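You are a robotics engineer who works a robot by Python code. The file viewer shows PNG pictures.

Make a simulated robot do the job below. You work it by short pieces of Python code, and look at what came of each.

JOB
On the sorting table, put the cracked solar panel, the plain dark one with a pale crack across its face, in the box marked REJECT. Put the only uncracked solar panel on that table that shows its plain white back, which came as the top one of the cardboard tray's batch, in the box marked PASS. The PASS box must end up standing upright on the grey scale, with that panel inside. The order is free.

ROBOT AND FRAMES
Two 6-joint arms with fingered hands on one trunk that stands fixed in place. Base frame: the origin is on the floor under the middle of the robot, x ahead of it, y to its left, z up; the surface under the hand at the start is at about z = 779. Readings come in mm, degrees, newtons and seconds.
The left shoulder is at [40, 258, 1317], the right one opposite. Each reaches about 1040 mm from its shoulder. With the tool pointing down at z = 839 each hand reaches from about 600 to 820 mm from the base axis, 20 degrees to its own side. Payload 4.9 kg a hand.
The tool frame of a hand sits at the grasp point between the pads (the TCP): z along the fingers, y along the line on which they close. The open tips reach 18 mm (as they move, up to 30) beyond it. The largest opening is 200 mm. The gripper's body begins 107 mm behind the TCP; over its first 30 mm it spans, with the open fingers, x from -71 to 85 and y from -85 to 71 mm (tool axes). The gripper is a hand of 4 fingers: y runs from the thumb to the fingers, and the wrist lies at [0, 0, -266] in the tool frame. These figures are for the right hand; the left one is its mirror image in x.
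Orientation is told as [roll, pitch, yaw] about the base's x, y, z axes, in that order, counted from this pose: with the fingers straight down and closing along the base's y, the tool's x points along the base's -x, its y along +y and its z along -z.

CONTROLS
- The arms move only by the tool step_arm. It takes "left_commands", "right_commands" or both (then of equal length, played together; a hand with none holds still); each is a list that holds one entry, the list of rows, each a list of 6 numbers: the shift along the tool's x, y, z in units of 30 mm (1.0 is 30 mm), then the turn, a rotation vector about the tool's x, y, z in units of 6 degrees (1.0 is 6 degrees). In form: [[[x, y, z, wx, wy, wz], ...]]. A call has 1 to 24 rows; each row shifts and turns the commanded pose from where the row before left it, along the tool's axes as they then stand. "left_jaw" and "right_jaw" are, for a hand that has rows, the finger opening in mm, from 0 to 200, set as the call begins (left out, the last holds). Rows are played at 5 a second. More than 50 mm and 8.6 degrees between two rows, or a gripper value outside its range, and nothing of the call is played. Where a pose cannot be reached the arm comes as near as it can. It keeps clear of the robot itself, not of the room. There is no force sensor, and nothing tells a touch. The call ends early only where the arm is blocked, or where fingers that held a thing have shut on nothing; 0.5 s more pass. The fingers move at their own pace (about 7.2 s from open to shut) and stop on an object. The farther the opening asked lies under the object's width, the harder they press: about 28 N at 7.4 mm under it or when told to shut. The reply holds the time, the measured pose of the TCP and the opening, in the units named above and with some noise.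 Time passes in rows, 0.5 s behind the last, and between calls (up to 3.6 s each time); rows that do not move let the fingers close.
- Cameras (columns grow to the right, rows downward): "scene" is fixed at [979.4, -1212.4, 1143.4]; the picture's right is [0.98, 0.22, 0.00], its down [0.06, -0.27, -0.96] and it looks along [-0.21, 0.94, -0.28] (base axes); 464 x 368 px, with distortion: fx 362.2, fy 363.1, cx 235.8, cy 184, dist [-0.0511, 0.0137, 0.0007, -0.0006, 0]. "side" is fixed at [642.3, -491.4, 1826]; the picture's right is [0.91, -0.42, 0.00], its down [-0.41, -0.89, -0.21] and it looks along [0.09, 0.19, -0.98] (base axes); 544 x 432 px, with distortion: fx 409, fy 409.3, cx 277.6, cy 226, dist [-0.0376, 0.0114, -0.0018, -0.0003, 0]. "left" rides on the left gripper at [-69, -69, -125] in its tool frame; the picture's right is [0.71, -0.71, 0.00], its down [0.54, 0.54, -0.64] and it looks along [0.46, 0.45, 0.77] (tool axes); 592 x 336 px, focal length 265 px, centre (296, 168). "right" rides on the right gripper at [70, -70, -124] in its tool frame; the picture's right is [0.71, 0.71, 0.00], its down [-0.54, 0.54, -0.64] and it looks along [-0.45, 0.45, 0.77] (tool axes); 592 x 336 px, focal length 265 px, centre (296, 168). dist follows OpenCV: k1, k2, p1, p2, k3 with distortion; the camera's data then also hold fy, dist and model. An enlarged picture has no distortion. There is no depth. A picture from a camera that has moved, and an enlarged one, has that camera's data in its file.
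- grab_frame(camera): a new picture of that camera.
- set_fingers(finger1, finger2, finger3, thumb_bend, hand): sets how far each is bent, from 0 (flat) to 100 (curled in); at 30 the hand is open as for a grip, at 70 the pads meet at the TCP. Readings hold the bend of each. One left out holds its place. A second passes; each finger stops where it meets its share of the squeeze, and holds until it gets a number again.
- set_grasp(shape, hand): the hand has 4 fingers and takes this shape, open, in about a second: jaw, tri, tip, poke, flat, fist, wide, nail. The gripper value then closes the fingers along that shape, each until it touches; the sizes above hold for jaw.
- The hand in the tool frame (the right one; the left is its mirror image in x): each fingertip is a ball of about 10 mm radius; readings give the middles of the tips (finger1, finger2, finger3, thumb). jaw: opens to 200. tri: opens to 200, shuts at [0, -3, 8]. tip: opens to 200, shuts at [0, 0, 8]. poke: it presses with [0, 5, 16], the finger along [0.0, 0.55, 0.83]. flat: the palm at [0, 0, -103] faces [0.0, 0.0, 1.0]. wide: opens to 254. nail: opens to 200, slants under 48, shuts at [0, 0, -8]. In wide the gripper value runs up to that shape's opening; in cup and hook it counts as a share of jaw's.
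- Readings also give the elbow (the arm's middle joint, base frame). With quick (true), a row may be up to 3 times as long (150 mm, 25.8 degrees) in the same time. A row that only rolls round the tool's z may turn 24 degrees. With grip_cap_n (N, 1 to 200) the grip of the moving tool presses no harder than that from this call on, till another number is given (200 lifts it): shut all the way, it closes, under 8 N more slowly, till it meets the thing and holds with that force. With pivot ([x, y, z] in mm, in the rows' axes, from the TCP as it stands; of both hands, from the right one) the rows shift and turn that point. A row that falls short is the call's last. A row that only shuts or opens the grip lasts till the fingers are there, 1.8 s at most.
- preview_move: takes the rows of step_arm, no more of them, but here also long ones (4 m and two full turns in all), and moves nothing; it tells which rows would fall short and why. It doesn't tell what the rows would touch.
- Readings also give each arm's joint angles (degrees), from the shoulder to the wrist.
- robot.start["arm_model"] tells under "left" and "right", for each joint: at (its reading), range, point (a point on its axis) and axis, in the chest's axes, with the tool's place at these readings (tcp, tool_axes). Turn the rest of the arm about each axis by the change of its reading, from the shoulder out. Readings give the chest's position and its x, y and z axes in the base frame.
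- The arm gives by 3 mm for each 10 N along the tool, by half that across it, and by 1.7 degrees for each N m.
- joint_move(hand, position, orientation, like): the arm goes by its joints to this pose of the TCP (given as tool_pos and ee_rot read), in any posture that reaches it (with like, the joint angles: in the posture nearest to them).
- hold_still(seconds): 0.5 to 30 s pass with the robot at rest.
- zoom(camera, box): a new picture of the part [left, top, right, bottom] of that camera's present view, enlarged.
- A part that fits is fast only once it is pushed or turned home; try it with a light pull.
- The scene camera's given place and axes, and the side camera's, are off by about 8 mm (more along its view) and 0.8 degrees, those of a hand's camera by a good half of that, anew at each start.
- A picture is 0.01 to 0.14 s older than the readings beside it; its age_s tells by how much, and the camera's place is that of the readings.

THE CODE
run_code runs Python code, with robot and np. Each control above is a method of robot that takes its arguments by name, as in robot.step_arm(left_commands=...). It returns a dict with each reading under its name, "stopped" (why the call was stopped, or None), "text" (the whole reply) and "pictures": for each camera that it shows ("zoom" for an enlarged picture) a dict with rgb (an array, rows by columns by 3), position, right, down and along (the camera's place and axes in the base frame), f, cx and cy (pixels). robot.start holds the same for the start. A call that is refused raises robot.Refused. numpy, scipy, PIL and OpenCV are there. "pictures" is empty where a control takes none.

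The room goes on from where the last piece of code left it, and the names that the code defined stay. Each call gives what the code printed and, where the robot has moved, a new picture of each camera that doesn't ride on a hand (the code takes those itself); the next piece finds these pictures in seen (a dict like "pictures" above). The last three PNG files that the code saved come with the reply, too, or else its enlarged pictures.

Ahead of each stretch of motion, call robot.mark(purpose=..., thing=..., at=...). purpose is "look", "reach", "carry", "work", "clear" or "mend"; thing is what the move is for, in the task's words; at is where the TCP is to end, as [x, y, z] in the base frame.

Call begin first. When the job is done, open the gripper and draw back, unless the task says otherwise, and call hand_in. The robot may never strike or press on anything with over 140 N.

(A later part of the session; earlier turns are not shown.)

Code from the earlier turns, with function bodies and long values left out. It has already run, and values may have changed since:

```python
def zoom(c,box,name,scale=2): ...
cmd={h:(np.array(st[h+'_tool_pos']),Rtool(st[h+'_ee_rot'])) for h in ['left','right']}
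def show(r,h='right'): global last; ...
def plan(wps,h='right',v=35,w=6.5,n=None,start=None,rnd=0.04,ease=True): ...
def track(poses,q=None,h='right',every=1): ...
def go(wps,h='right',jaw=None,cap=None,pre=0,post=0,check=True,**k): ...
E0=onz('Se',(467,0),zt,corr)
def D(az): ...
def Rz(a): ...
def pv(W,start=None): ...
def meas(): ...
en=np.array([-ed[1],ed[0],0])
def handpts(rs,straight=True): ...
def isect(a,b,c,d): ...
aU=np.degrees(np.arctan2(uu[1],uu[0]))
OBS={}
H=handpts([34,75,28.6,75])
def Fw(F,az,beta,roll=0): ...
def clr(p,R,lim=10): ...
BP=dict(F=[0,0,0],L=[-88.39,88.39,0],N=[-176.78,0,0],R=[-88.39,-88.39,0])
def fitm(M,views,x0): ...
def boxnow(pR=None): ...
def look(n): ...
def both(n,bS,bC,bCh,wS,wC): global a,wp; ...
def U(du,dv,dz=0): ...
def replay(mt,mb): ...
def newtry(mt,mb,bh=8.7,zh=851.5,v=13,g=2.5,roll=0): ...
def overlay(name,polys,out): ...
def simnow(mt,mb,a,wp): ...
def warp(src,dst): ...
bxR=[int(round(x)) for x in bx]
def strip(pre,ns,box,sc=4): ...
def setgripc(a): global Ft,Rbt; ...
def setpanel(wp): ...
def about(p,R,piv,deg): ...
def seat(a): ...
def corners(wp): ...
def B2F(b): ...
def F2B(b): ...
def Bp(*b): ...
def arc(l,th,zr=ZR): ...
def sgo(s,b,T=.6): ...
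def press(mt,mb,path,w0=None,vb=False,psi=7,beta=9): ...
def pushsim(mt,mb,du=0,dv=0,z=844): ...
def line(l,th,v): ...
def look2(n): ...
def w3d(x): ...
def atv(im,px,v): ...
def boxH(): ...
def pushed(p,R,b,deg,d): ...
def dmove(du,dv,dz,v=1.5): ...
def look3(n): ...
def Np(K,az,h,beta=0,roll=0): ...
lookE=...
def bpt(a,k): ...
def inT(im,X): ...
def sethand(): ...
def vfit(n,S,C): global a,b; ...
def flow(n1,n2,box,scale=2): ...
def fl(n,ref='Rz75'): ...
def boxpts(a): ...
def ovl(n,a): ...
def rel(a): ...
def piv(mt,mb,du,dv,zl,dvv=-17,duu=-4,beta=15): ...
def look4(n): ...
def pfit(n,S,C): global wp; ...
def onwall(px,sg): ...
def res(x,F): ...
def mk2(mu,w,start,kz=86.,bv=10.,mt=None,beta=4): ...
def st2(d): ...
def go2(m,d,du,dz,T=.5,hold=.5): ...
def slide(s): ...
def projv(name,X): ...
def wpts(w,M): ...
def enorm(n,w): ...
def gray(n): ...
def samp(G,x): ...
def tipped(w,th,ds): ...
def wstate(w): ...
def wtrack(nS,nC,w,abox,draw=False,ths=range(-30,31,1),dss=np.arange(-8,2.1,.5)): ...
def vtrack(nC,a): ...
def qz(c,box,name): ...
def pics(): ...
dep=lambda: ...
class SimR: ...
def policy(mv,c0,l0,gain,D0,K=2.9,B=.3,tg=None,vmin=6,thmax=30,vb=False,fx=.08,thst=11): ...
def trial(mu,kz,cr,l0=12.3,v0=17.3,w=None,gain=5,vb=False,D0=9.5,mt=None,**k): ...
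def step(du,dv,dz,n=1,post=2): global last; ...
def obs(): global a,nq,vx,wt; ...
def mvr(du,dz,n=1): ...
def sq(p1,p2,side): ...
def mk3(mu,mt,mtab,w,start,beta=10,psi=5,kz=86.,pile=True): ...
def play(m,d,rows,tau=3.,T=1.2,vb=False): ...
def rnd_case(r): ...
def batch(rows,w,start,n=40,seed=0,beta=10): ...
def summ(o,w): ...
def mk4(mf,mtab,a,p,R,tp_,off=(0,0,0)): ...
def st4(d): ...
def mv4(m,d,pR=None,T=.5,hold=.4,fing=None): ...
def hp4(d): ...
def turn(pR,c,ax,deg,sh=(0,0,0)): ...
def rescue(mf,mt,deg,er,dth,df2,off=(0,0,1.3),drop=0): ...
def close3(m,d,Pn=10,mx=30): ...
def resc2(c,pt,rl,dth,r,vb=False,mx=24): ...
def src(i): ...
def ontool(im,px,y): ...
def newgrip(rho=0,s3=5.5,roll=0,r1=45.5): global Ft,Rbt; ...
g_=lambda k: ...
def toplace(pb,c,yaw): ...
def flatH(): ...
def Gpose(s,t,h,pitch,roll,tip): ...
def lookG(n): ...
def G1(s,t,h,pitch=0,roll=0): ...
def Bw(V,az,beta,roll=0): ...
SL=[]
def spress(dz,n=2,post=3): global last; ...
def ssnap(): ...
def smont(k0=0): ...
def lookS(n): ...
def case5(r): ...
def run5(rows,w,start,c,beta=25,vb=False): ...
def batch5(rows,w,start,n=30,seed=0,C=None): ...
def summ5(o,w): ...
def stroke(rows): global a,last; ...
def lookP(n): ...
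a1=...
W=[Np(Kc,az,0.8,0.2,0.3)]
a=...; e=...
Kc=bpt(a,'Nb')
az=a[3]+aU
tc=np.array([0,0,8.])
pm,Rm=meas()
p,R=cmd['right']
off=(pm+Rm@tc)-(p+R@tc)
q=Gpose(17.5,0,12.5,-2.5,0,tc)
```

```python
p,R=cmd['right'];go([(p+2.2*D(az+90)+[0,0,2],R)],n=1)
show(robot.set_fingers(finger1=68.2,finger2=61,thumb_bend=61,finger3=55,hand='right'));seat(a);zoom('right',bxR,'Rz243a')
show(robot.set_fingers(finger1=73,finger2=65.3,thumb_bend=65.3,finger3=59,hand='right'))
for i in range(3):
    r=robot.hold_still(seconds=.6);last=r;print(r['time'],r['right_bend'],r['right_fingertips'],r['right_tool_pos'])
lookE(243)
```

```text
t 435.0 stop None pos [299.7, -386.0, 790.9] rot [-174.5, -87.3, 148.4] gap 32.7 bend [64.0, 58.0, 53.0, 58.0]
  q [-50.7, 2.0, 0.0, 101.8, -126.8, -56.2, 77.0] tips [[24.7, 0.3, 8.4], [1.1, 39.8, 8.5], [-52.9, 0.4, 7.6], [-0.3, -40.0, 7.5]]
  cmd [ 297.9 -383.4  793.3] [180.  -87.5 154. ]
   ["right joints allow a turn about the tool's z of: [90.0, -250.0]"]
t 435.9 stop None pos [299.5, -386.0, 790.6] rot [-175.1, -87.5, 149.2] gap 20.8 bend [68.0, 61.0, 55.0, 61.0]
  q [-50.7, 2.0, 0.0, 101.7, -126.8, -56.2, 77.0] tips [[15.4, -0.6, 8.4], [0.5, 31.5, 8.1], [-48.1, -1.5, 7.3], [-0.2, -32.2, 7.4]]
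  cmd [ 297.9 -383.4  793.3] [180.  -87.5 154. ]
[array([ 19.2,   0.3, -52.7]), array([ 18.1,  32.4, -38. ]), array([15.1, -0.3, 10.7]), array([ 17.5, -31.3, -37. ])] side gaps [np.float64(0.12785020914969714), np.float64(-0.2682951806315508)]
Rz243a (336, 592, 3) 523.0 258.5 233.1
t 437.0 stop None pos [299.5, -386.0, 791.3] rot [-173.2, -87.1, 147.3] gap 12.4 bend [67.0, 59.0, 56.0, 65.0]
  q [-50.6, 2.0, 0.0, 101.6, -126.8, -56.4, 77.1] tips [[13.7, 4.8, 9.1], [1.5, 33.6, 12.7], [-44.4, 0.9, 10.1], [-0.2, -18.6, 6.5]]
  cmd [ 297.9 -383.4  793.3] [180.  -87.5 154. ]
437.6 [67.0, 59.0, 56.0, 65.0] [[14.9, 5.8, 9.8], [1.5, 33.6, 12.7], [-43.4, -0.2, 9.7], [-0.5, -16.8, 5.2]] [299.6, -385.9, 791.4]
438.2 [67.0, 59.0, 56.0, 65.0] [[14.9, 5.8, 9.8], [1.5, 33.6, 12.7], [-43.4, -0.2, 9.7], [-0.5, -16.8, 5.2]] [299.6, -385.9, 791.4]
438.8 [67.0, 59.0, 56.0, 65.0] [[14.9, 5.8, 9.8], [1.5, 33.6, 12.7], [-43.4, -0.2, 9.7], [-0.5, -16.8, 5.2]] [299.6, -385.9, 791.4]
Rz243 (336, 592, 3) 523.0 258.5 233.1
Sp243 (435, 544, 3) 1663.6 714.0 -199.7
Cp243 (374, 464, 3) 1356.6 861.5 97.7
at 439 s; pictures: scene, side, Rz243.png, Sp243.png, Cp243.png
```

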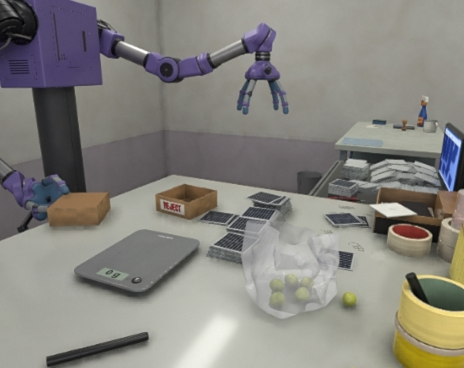

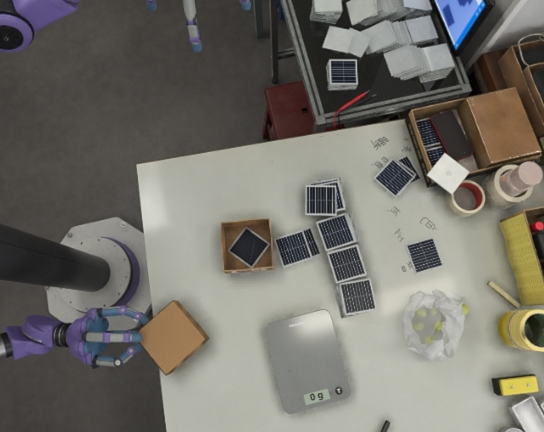

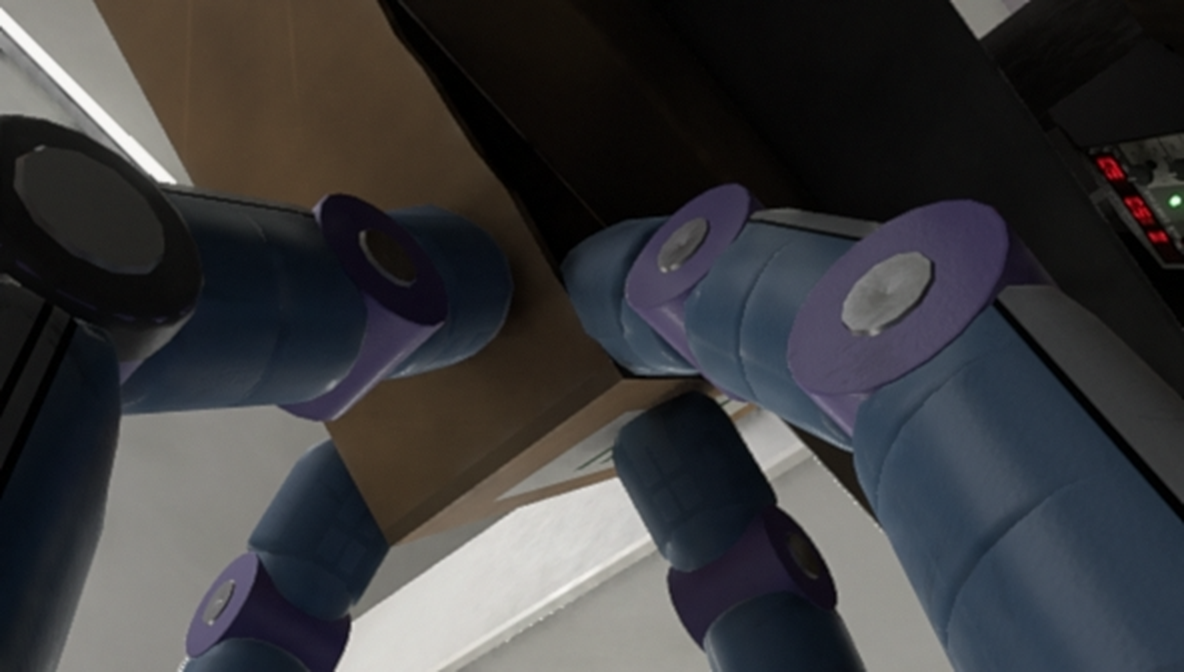

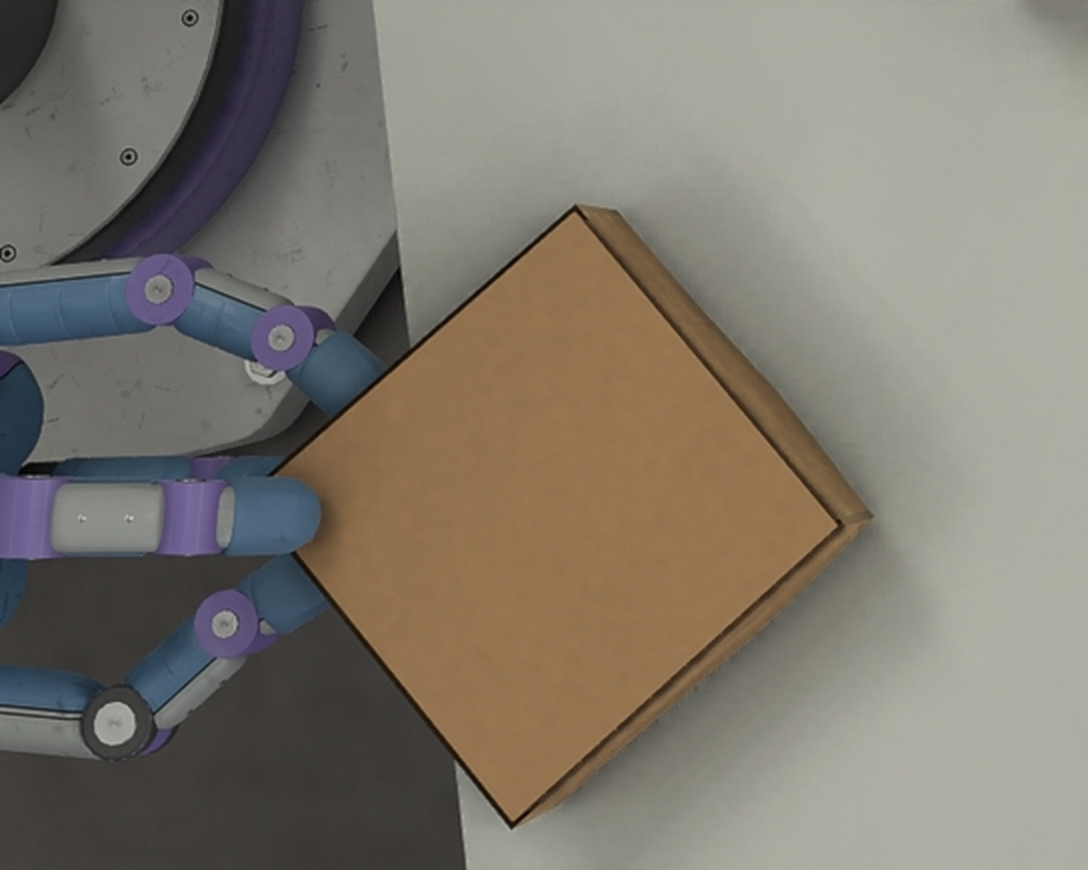

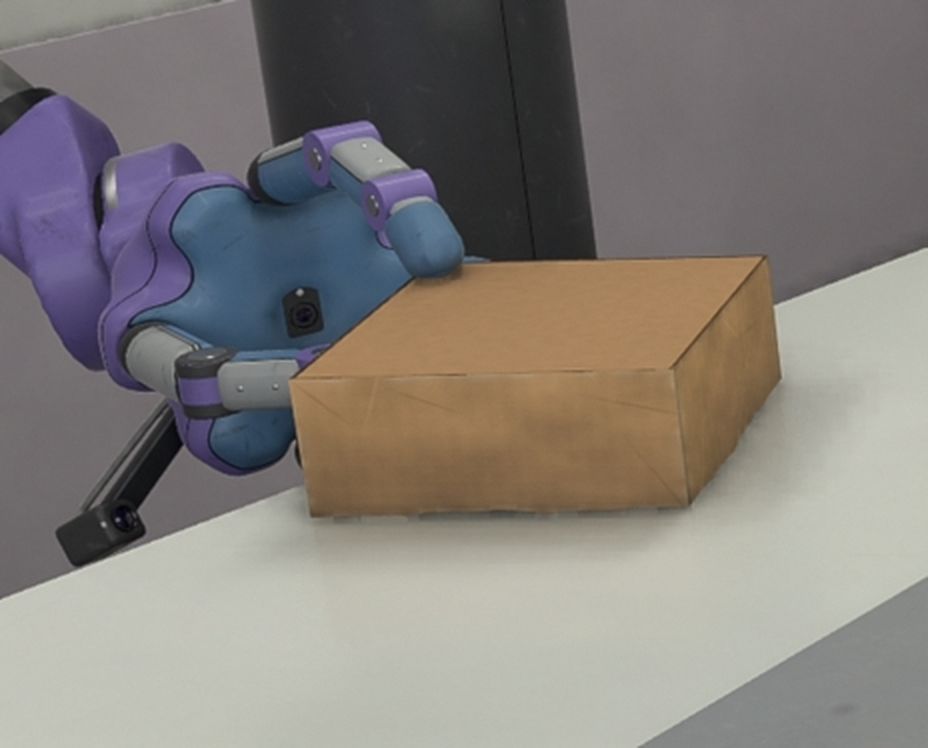

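```python
a,e=fitm(BP,{'Sp243':dict(F=(842,525),L=(578,205),R=(512,828),Fb=(873,516),Lb=(616,211)),'Cp243':dict(F=(674,370),L=(767,256),R=(290,378),Fb=(690,506),Rb=(311,517),Lb=(781,378))},a);print(a,e);seat(a);rel(a)
setgripc(a)
p,R=cmd['right'];W=[(p+[2,-1,40],R)]
robot.mark(purpose='mend',thing='PASS box, lift it by the new grip',at=[float(x) for x in W[-1][0]])
go(W,n=6,post=1);lookE(244)
```

```text
[-648.3 -248.8  828.1  -16.1   -0.    -0.1] 2.9
[array([ 15.4,   0.7, -51.1]), array([ 16.8,  28.6, -37.7]), array([12.6, -5.1,  7.2]), array([ 10.7, -22. , -35.8])] side gaps [np.float64(-1.6288721290778696), np.float64(-2.007605093801897)]
N,Nb in tool [array([-36.9,   5.3,  -3. ]), array([13.1,  5.6, -5.5])] yaw,-rho,roll [-1.8  2.9  0.2]
Ft [-27.2  -1.  175.8]
t 440.3 stop None pos [302.1, -385.8, 831.2] rot [-173.9, -87.5, 147.9] gap 11.2 bend [67.0, 59.0, 56.0, 65.0]
  q [-54.6, 2.7, 0.0, 109.9, -124.4, -52.4, 71.8] tips [[14.9, 5.8, 9.8], [1.5, 33.6, 12.7], [-42.9, -1.3, 10.6], [-1.0, -16.3, 4.7]]
  cmd [ 299.9 -384.4  833.3] [180.  -87.5 154. ]
   ["right joints allow a turn about the tool's z of: [100.0, -240.0]"]
Rz244 (336, 592, 3) 523.0 258.5 233.1
Sp244 (435, 544, 3) 1663.6 714.0 -199.7
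Cp244 (374, 464, 3) 1356.6 861.5 97.7
at 440 s; pictures: scene, side, Rz244.png, Sp244.png, Cp244.png
```

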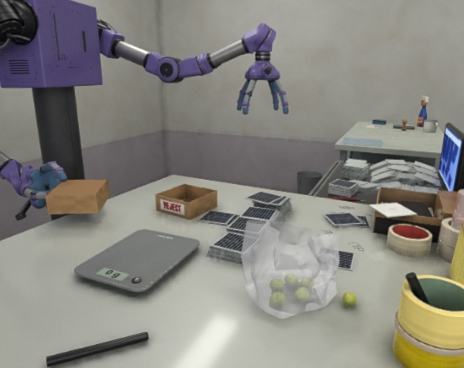

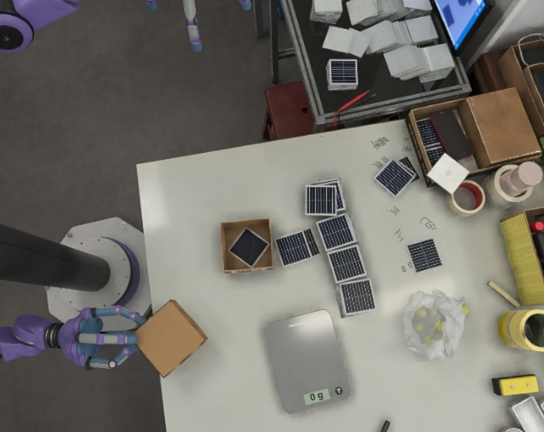

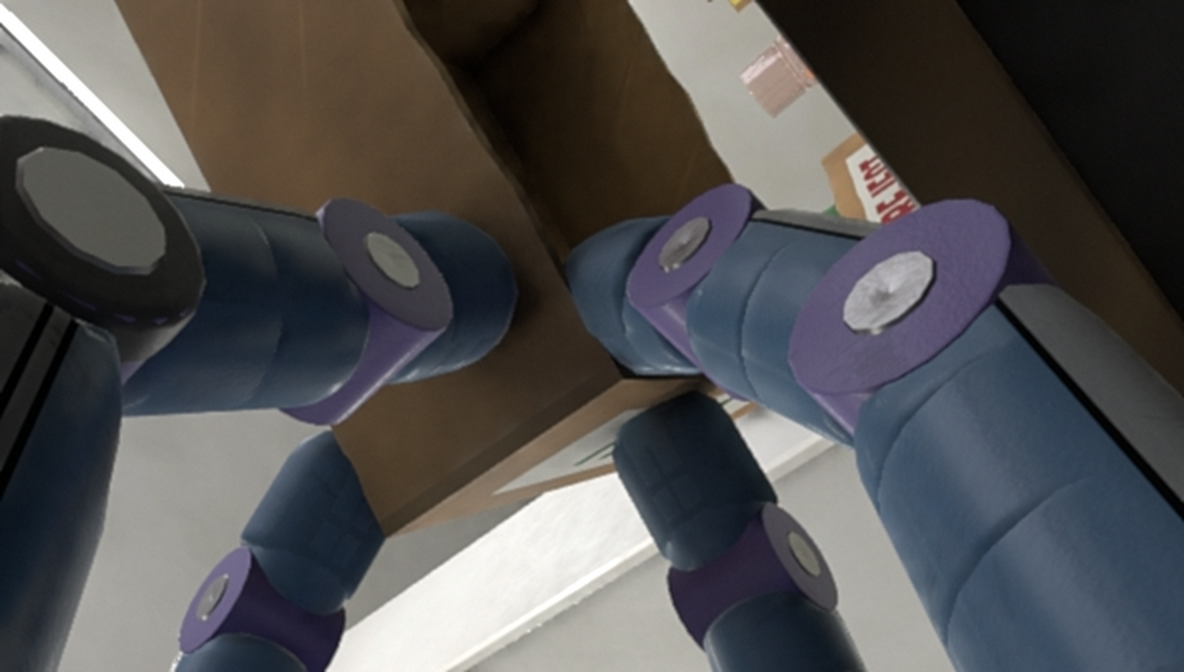

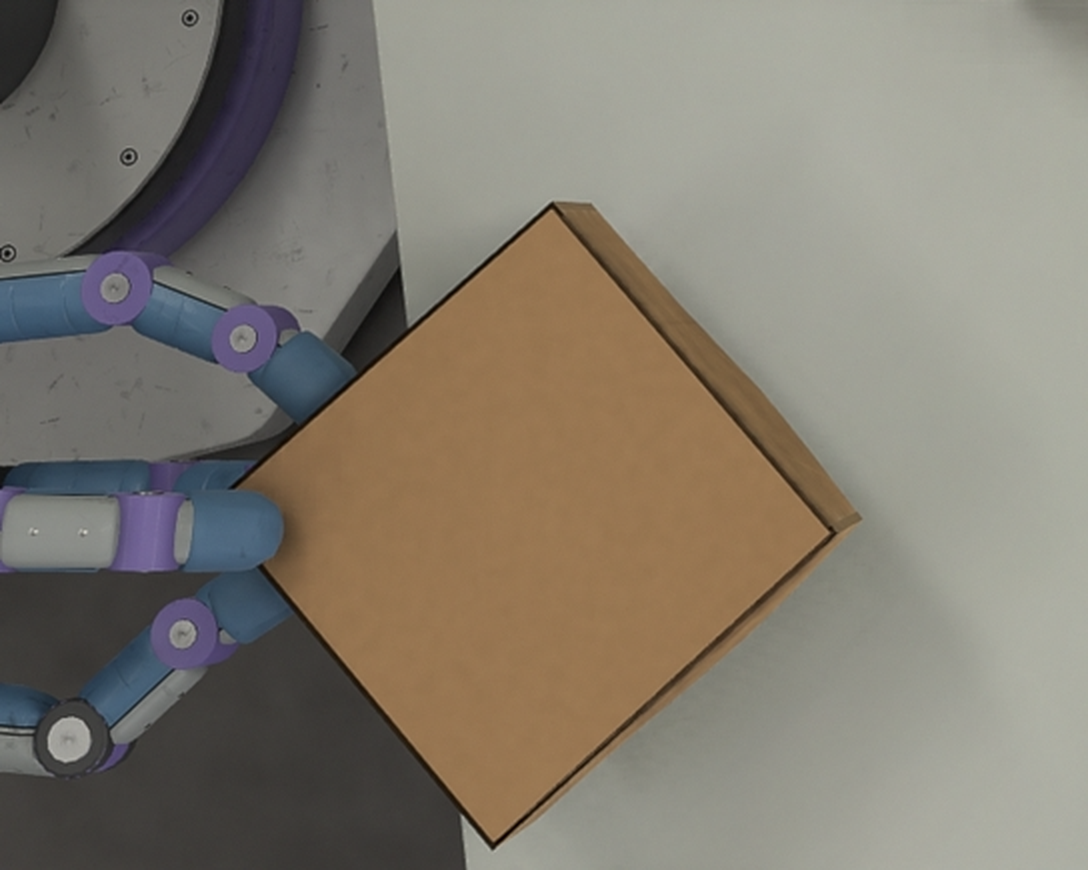

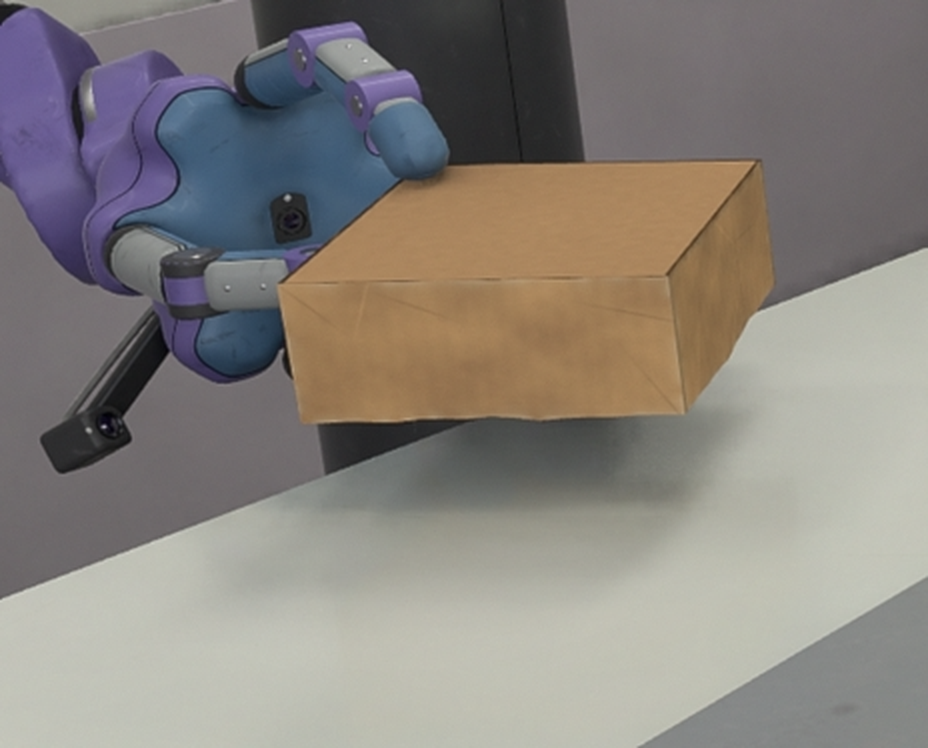

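```python
a,e=fitm(BP,{'Sp244':dict(F=(835,534),L=(555,202),R=(493,849),Fb=(862,519),Lb=(592,204)),'Cp244':dict(F=(668,276),L=(761,159),R=(278,284),Fb=(686,413),Rb=(302,422),Lb=(775,284))},boxnow());print(a,e);seat(a);rel(a)
setgripc(a);H.update(handpts([15,33,43,17],straight=False))
V0=bpt(a,'Fb')
W=[Bw(V0+[25,-8,30],-28,5),Bw([600,-505,855],-26,14),Bw([694,-542,820],-24,21),Bw([690,-540,803],-24,21)]
rows,poses=plan(W,v=20,w=2,rnd=.03);print(len(rows));cl=[(i,c) for i,(p,R) in enumerate(poses) for c in [clr(p,R,12)] if c];print(cl);t=pv(W);print(t)
if 'every row' in t and all(k=='scale/box' for i,c in cl for k in c):
    robot.mark(purpose="mend",thing="PASS box, try the new grip with a light press on the scale",at=[float(x) for x in W[-1][0]])
    go(W,v=20,w=2,rnd=.03);lookS(245);print(bpt(boxnow(),'Fb'))
```

```text
[-644.5 -250.2  862.4  -15.8    1.6    1.4] 2.2
[array([ 14.8,   1.5, -50.4]), array([ 16.1,  29.8, -37.6]), array([11.7, -4. ,  7.5]), array([  9.2, -20.2, -34.2])] side gaps [np.float64(-0.31706752083205103), np.float64(-2.1590984274629914)]
N,Nb in tool [array([-36.3,   3.2,  -1.4]), array([13.5,  4.6, -5. ])] yaw,-rho,roll [-1.4  4.1  1.6]
Ft [-21.4  -1.4 177.4]
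18
[(17, {'scale/box': 7.0})]
every row is in reach
t 444.4 stop None pos [545.5, -478.9, 879.5] rot [-3.7, -73.2, -18.7] gap 11.2 bend [67.0, 59.0, 56.0, 65.0]
  q [-27.5, 32.6, 0.0, 115.6, -29.1, -43.1, -3.7] tips [[14.9, 5.8, 9.8], [1.5, 33.6, 12.7], [-42.6, -2.0, 9.3], [-1.0, -16.3, 4.7]]
  cmd [ 544.2 -479.2  880.7] [ -2.8 -73.1 -19.5]
   ["right joints allow a turn about the tool's z of: [170.0, -160.0]"]
Rz245 (336, 592, 3) 523.0 258.5 233.1
Ss245 (435, 544, 3) 1514.4 234.8 -181.5
Cs245 (374, 464, 3) 1327.5 576.7 90.8
[ 691.3 -540.3  802.2]
at 444 s; pictures: scene, side, Rz245.png, Ss245.png, Cs245.png
```

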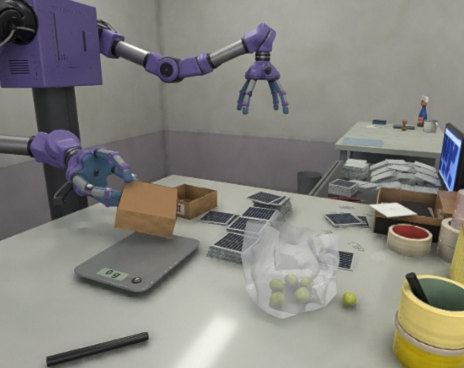

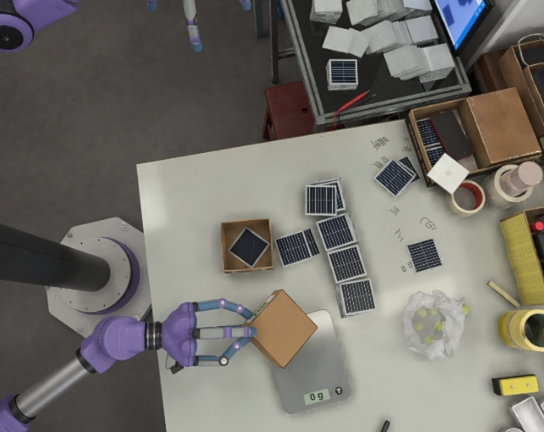

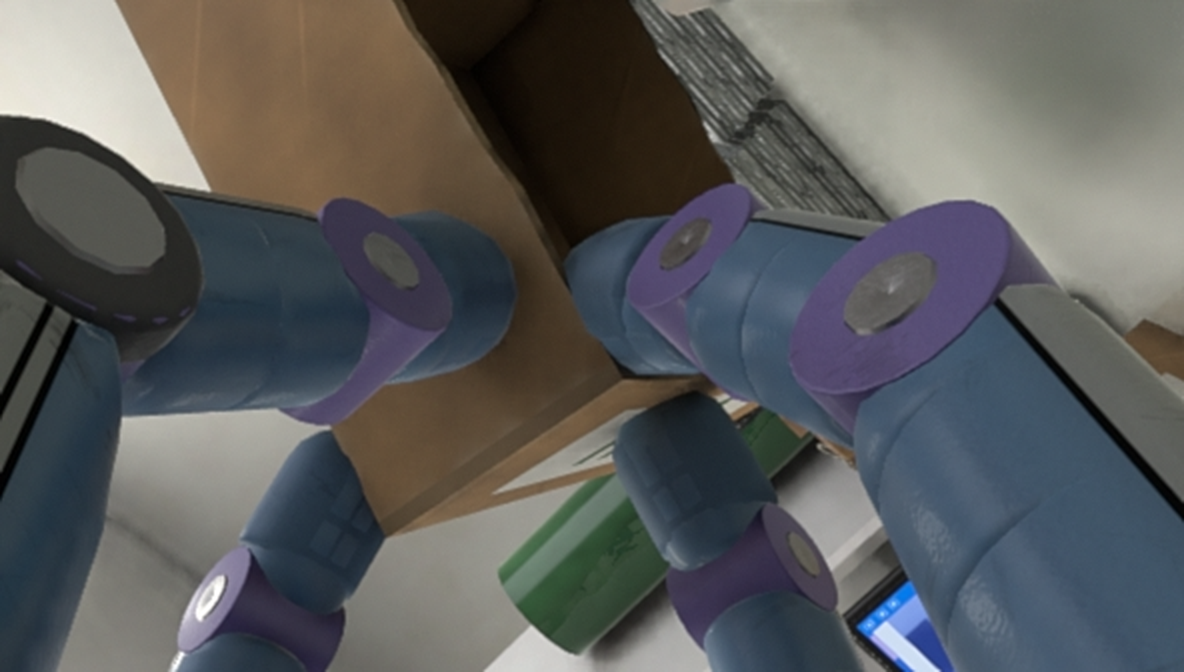

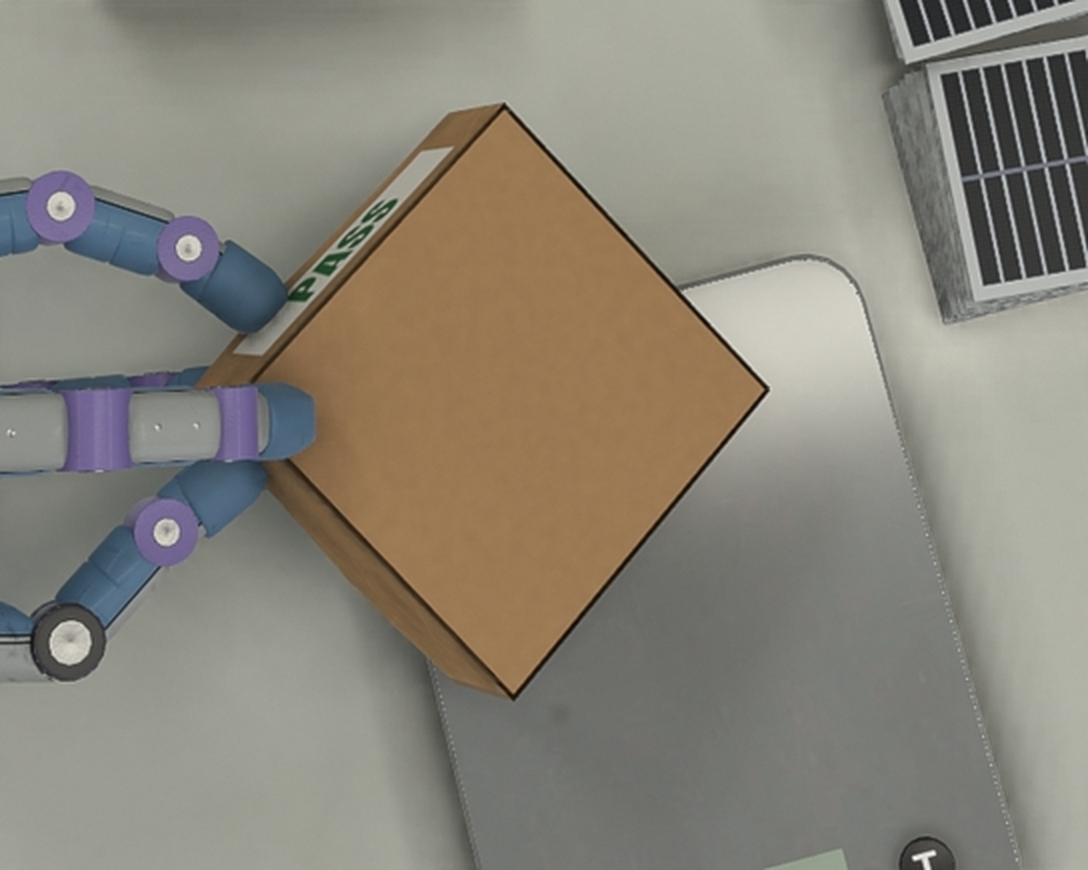

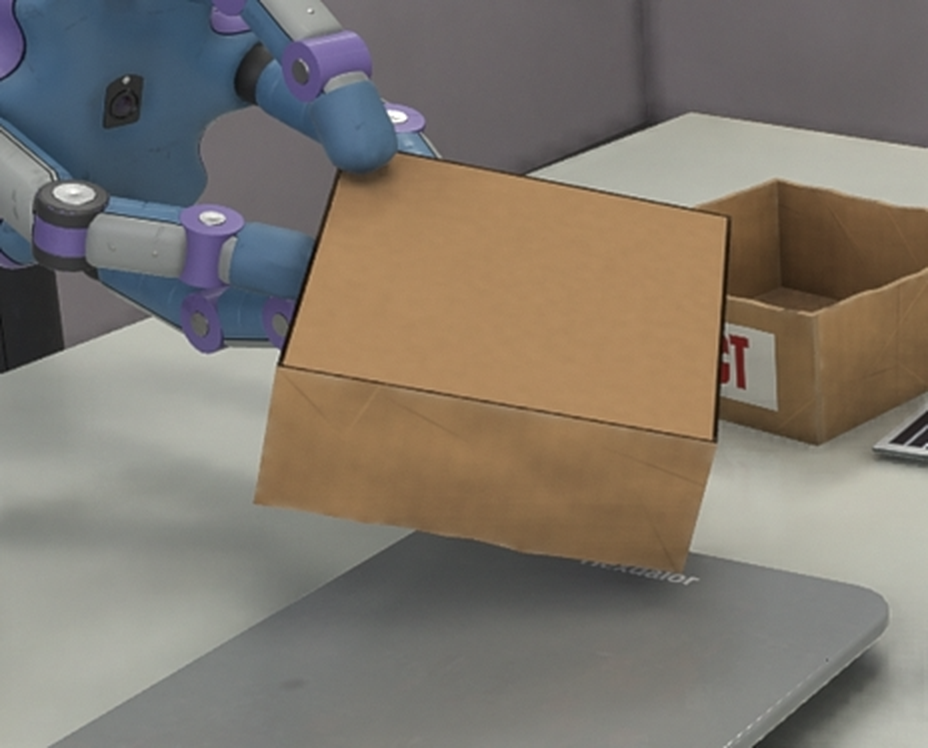

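```python
a,e=fitm(BP,{'Ss245':dict(F=(769,389),L=(504,102),R=(514,700),Lb=(449,113)),'Cs245':dict(F=(718,441),L=(730,215),R=(278,365),Fb=(684,573),Rb=(254,503))},boxnow());print(a,e,bpt(a,'Fb'));seat(a);rel(a)
setgripc(a);zv=bpt(a,'Fb')[2];k0=len(SL)
spress(-(zv-796+8),3,1)
last=robot.hold_still(seconds=1);ssnap()
last=robot.hold_still(seconds=1);ssnap();smont(k0)
```

```text
[-383.7 -282.1  852.8  -12.5   20.8   -0.1] 1.8 [ 690.6 -539.5  806. ]
[array([ 14.5,   1.7, -51.5]), array([ 15.8,  29.9, -38.7]), array([10.1, -4.6,  6. ]), array([  8.8, -20.1, -35.4])] side gaps [np.float64(0.015155785384672882), np.float64(-2.0379701041428557)]
N,Nb in tool [array([-37.4,   3. ,  -1.1]), array([12.4,  4.4, -4.6])] yaw,-rho,roll [-1.3  4.1  1.5]
Ft [-24.5  -0.7 176.6]
15 445.4 [788.  789.6] [[16.1, 4.6, 9.3], [1.2, 33.5, 13.6], [-42.0, -1.9, 9.7], [0.0, -15.4, 3.6]]
16 446.4 [788.  789.7] [[16.1, 4.6, 9.3], [1.2, 33.5, 13.6], [-42.0, -1.9, 9.7], [0.0, -15.4, 3.6]]
17 447.4 [788.  789.7] [[16.1, 4.6, 9.3], [1.2, 33.5, 13.6], [-42.0, -1.9, 9.7], [0.0, -15.4, 3.6]]
at 447 s; pictures: scene, side, seq.png
```

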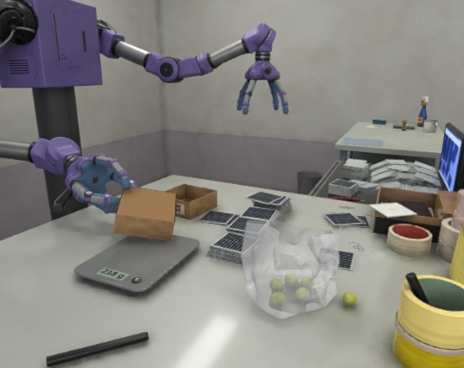

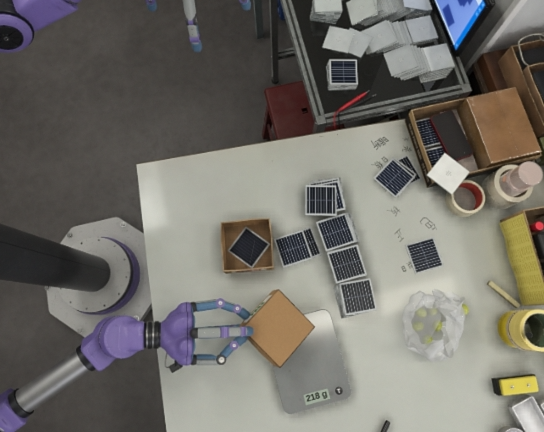

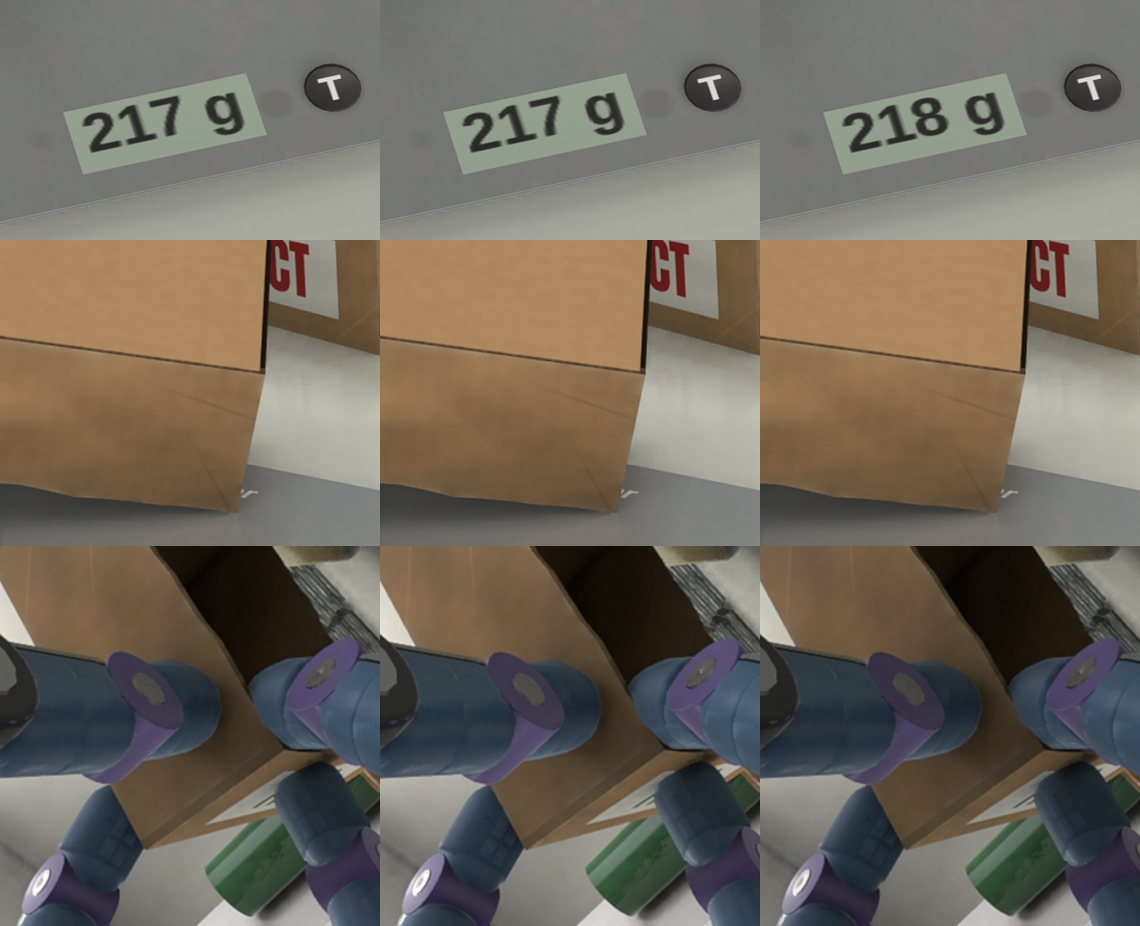

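```python
OBS['s1']=(OBS['s1'][0]+[-8,-2,1],OBS['s1'][1],OBS['s1'][2]+[10,6,1])
W=[Bw([715,-525,875],-22,21)]
robot.mark(purpose='reach',thing='white-backed panel (with the PASS box corner)',at=[float(x) for x in Bp(-16,16,855,4,22,0)[0]])
go(W,v=20,w=2);lookS(246)
print(flow('Rz245','Rz246',(340,440,600,530)))
```

```text
t 449.2 stop None pos [568.3, -472.1, 949.6] rot [-2.8, -72.7, -17.5] gap 11.4 bend [67.0, 59.0, 56.0, 65.0]
  q [-25.1, 42.2, 0.0, 122.7, -13.5, -52.0, -5.9] tips [[16.1, 4.6, 9.3], [1.2, 33.5, 13.6], [-43.3, -2.1, 10.6], [0.0, -15.4, 3.6]]
  cmd [ 566.7 -470.2  950.2] [ -2.5 -72.9 -17.7]
   ["right joints allow a turn about the tool's z of: [170.0, -160.0]"]
Rz246 (336, 592, 3) 523.0 258.5 233.1
Ss246 (435, 544, 3) 1514.4 234.8 -181.5
Cs246 (374, 464, 3) 1327.5 576.7 90.8
(array([-1.5,  0.8]), 0.89)
at 449 s; pictures: scene, side, Rz246.png, Ss246.png, Cs246.png
```

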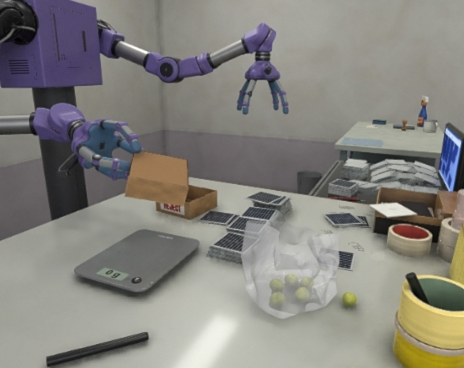

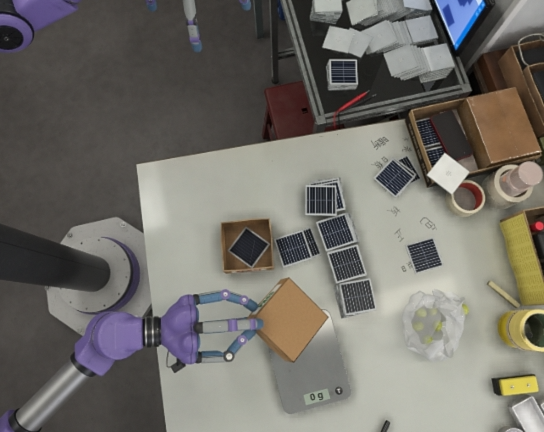

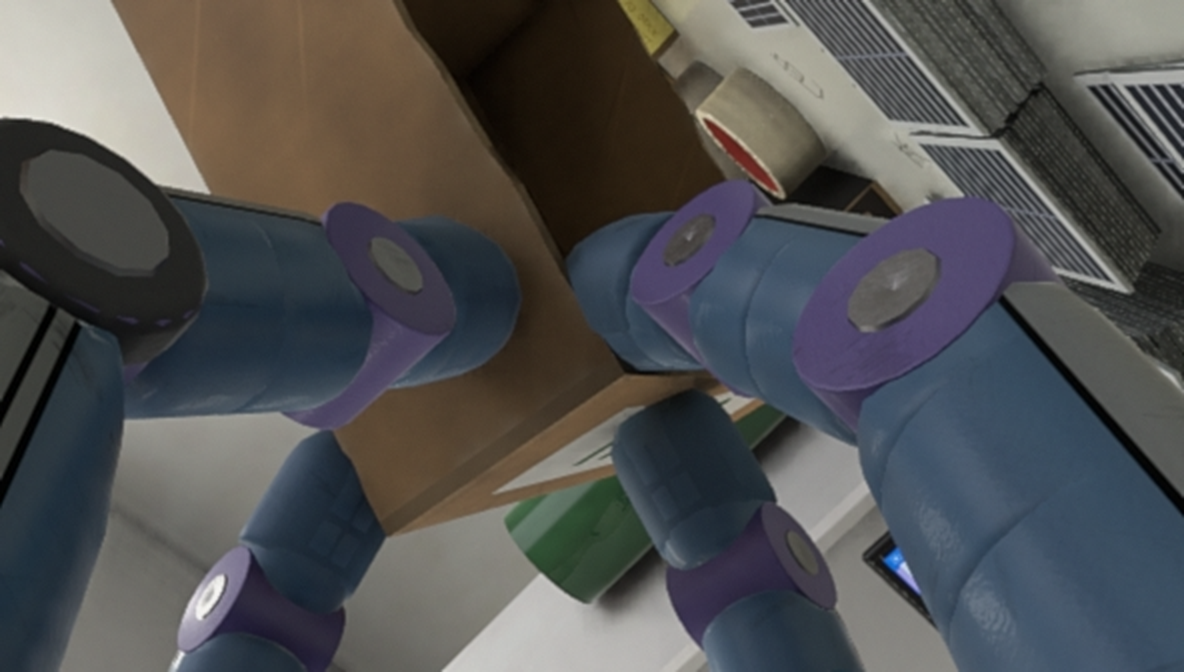

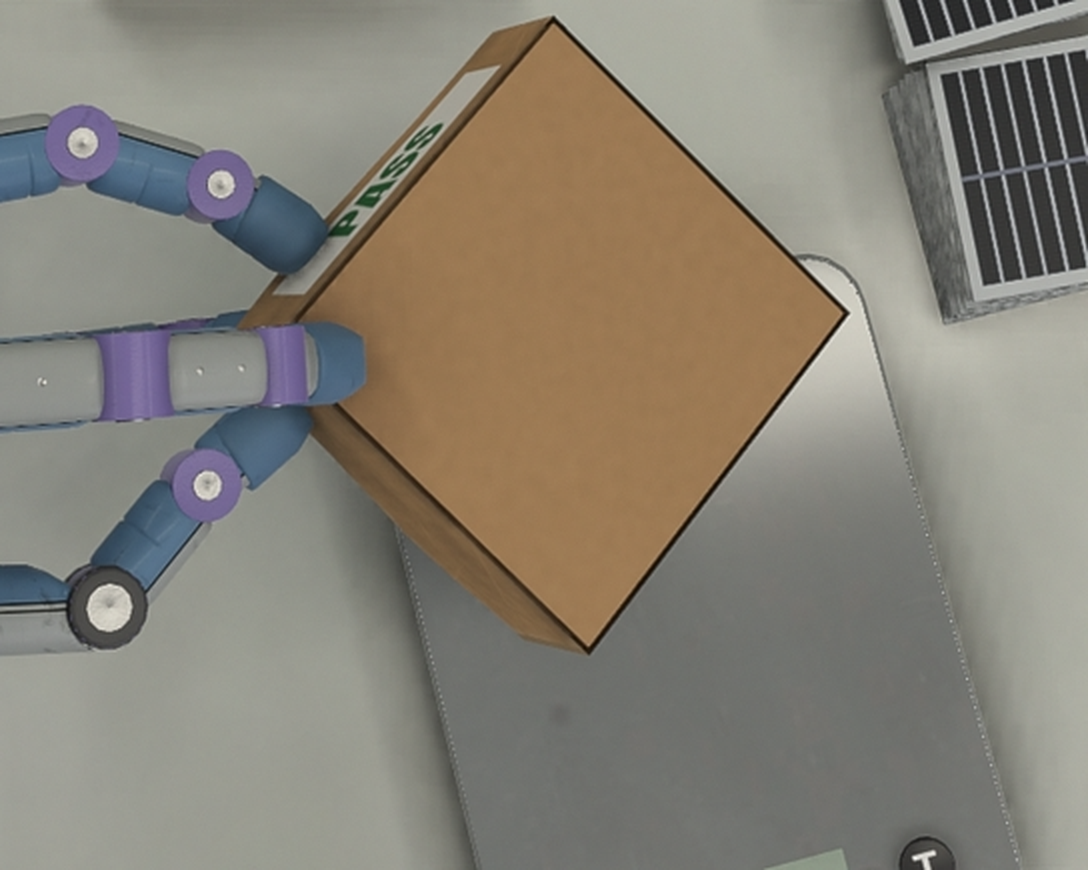

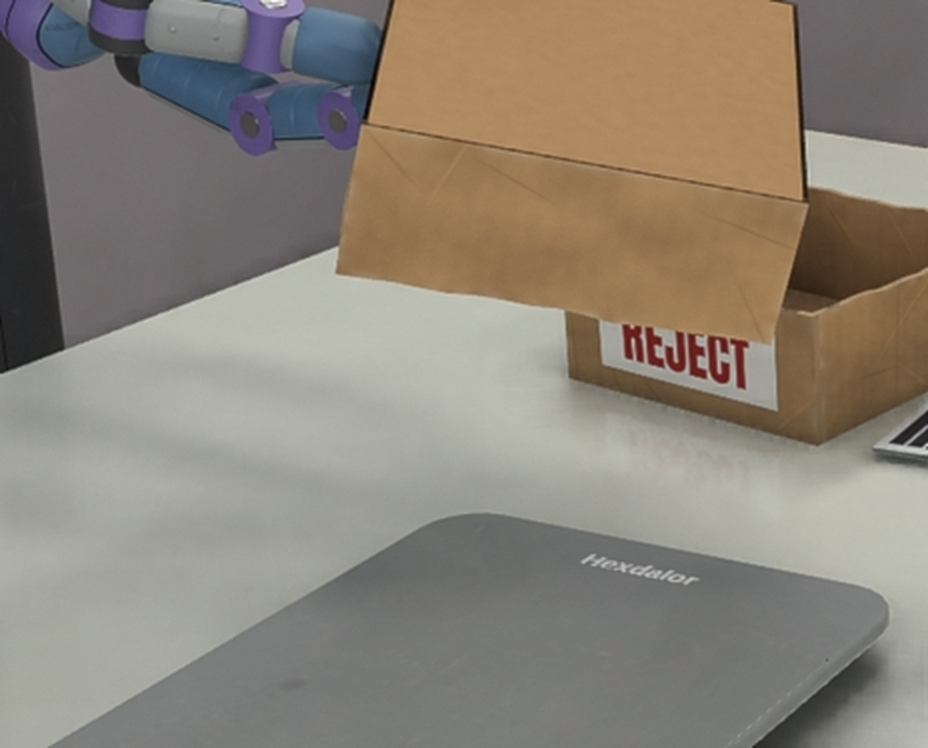

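```python
W=[Fw([860,-460,945],-16,22),Fw([1030,-350,932],-9,23),Bp(-13,16,853,4,23,0)]
rows,poses=plan(W,v=24,w=2);cl=[(i,c) for i,(p,R) in enumerate(poses) for c in [clr(p,R,15)] if c];t=pv(W);print(len(rows),cl,t);track(poses,every=10)
if 'every row' in t and all(k=='panel/box' for i,c in cl for k in c):
    robot.mark(purpose='reach',thing='white-backed panel (with the PASS box corner)',at=[float(x) for x in W[-1][0]])
    go(W,v=24,w=2);lookP(247);print(F2B(boxnow()),F2B(boxnow(cmd['right'])))
```

```text
21 [(20, {'panel/box': 10.7})] every row is in reach
0 [ 575.1 -466.5  952. ] [ -2.5 -72.8 -17.3] [-23.7  40.3   0.  122.3 -12.7 -51.3  -9.1] 0.0
10 [ 777.8 -369.4  971.4] [ -2.2 -71.4  -8.3] [ 11.   10.5   0.   97.3   4.1 -44.9 -60.6] 0.0
20 [ 975.3 -313.4  933.7] [ -2.  -70.9  -3.8] [ 46.1   2.4   0.   39.8  -8.3 -17.9 -70.9] 0.0
t 453.8 stop None pos [978.5, -313.0, 932.9] rot [-2.9, -71.2, -2.9] gap 11.4 bend [67.0, 59.0, 56.0, 65.0]
  q [46.7, 2.4, 0.0, 38.4, -9.5, -16.7, -70.6] tips [[16.1, 4.6, 9.3], [1.2, 33.5, 13.6], [-43.3, -2.1, 10.6], [0.0, -15.4, 3.6]]
  cmd [ 975.3 -313.4  933.7] [ -2.  -70.9  -3.8]
   ["right joints allow a turn about the tool's z of: [240.0, -100.0]"]
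Rz247 (336, 592, 3) 523.0 258.5 233.1
Sz247 (435, 544, 3) 1824.3 -377.2 432.8
Cz247 (374, 464, 3) 2045.4 -591.5 55.8
[ -9.5  16.8 853.1   3.9  22.7  -0.3] [-13.  16. 853.   4.  23.   0.]
at 454 s; pictures: scene, side, Rz247.png, Sz247.png, Cz247.png
```

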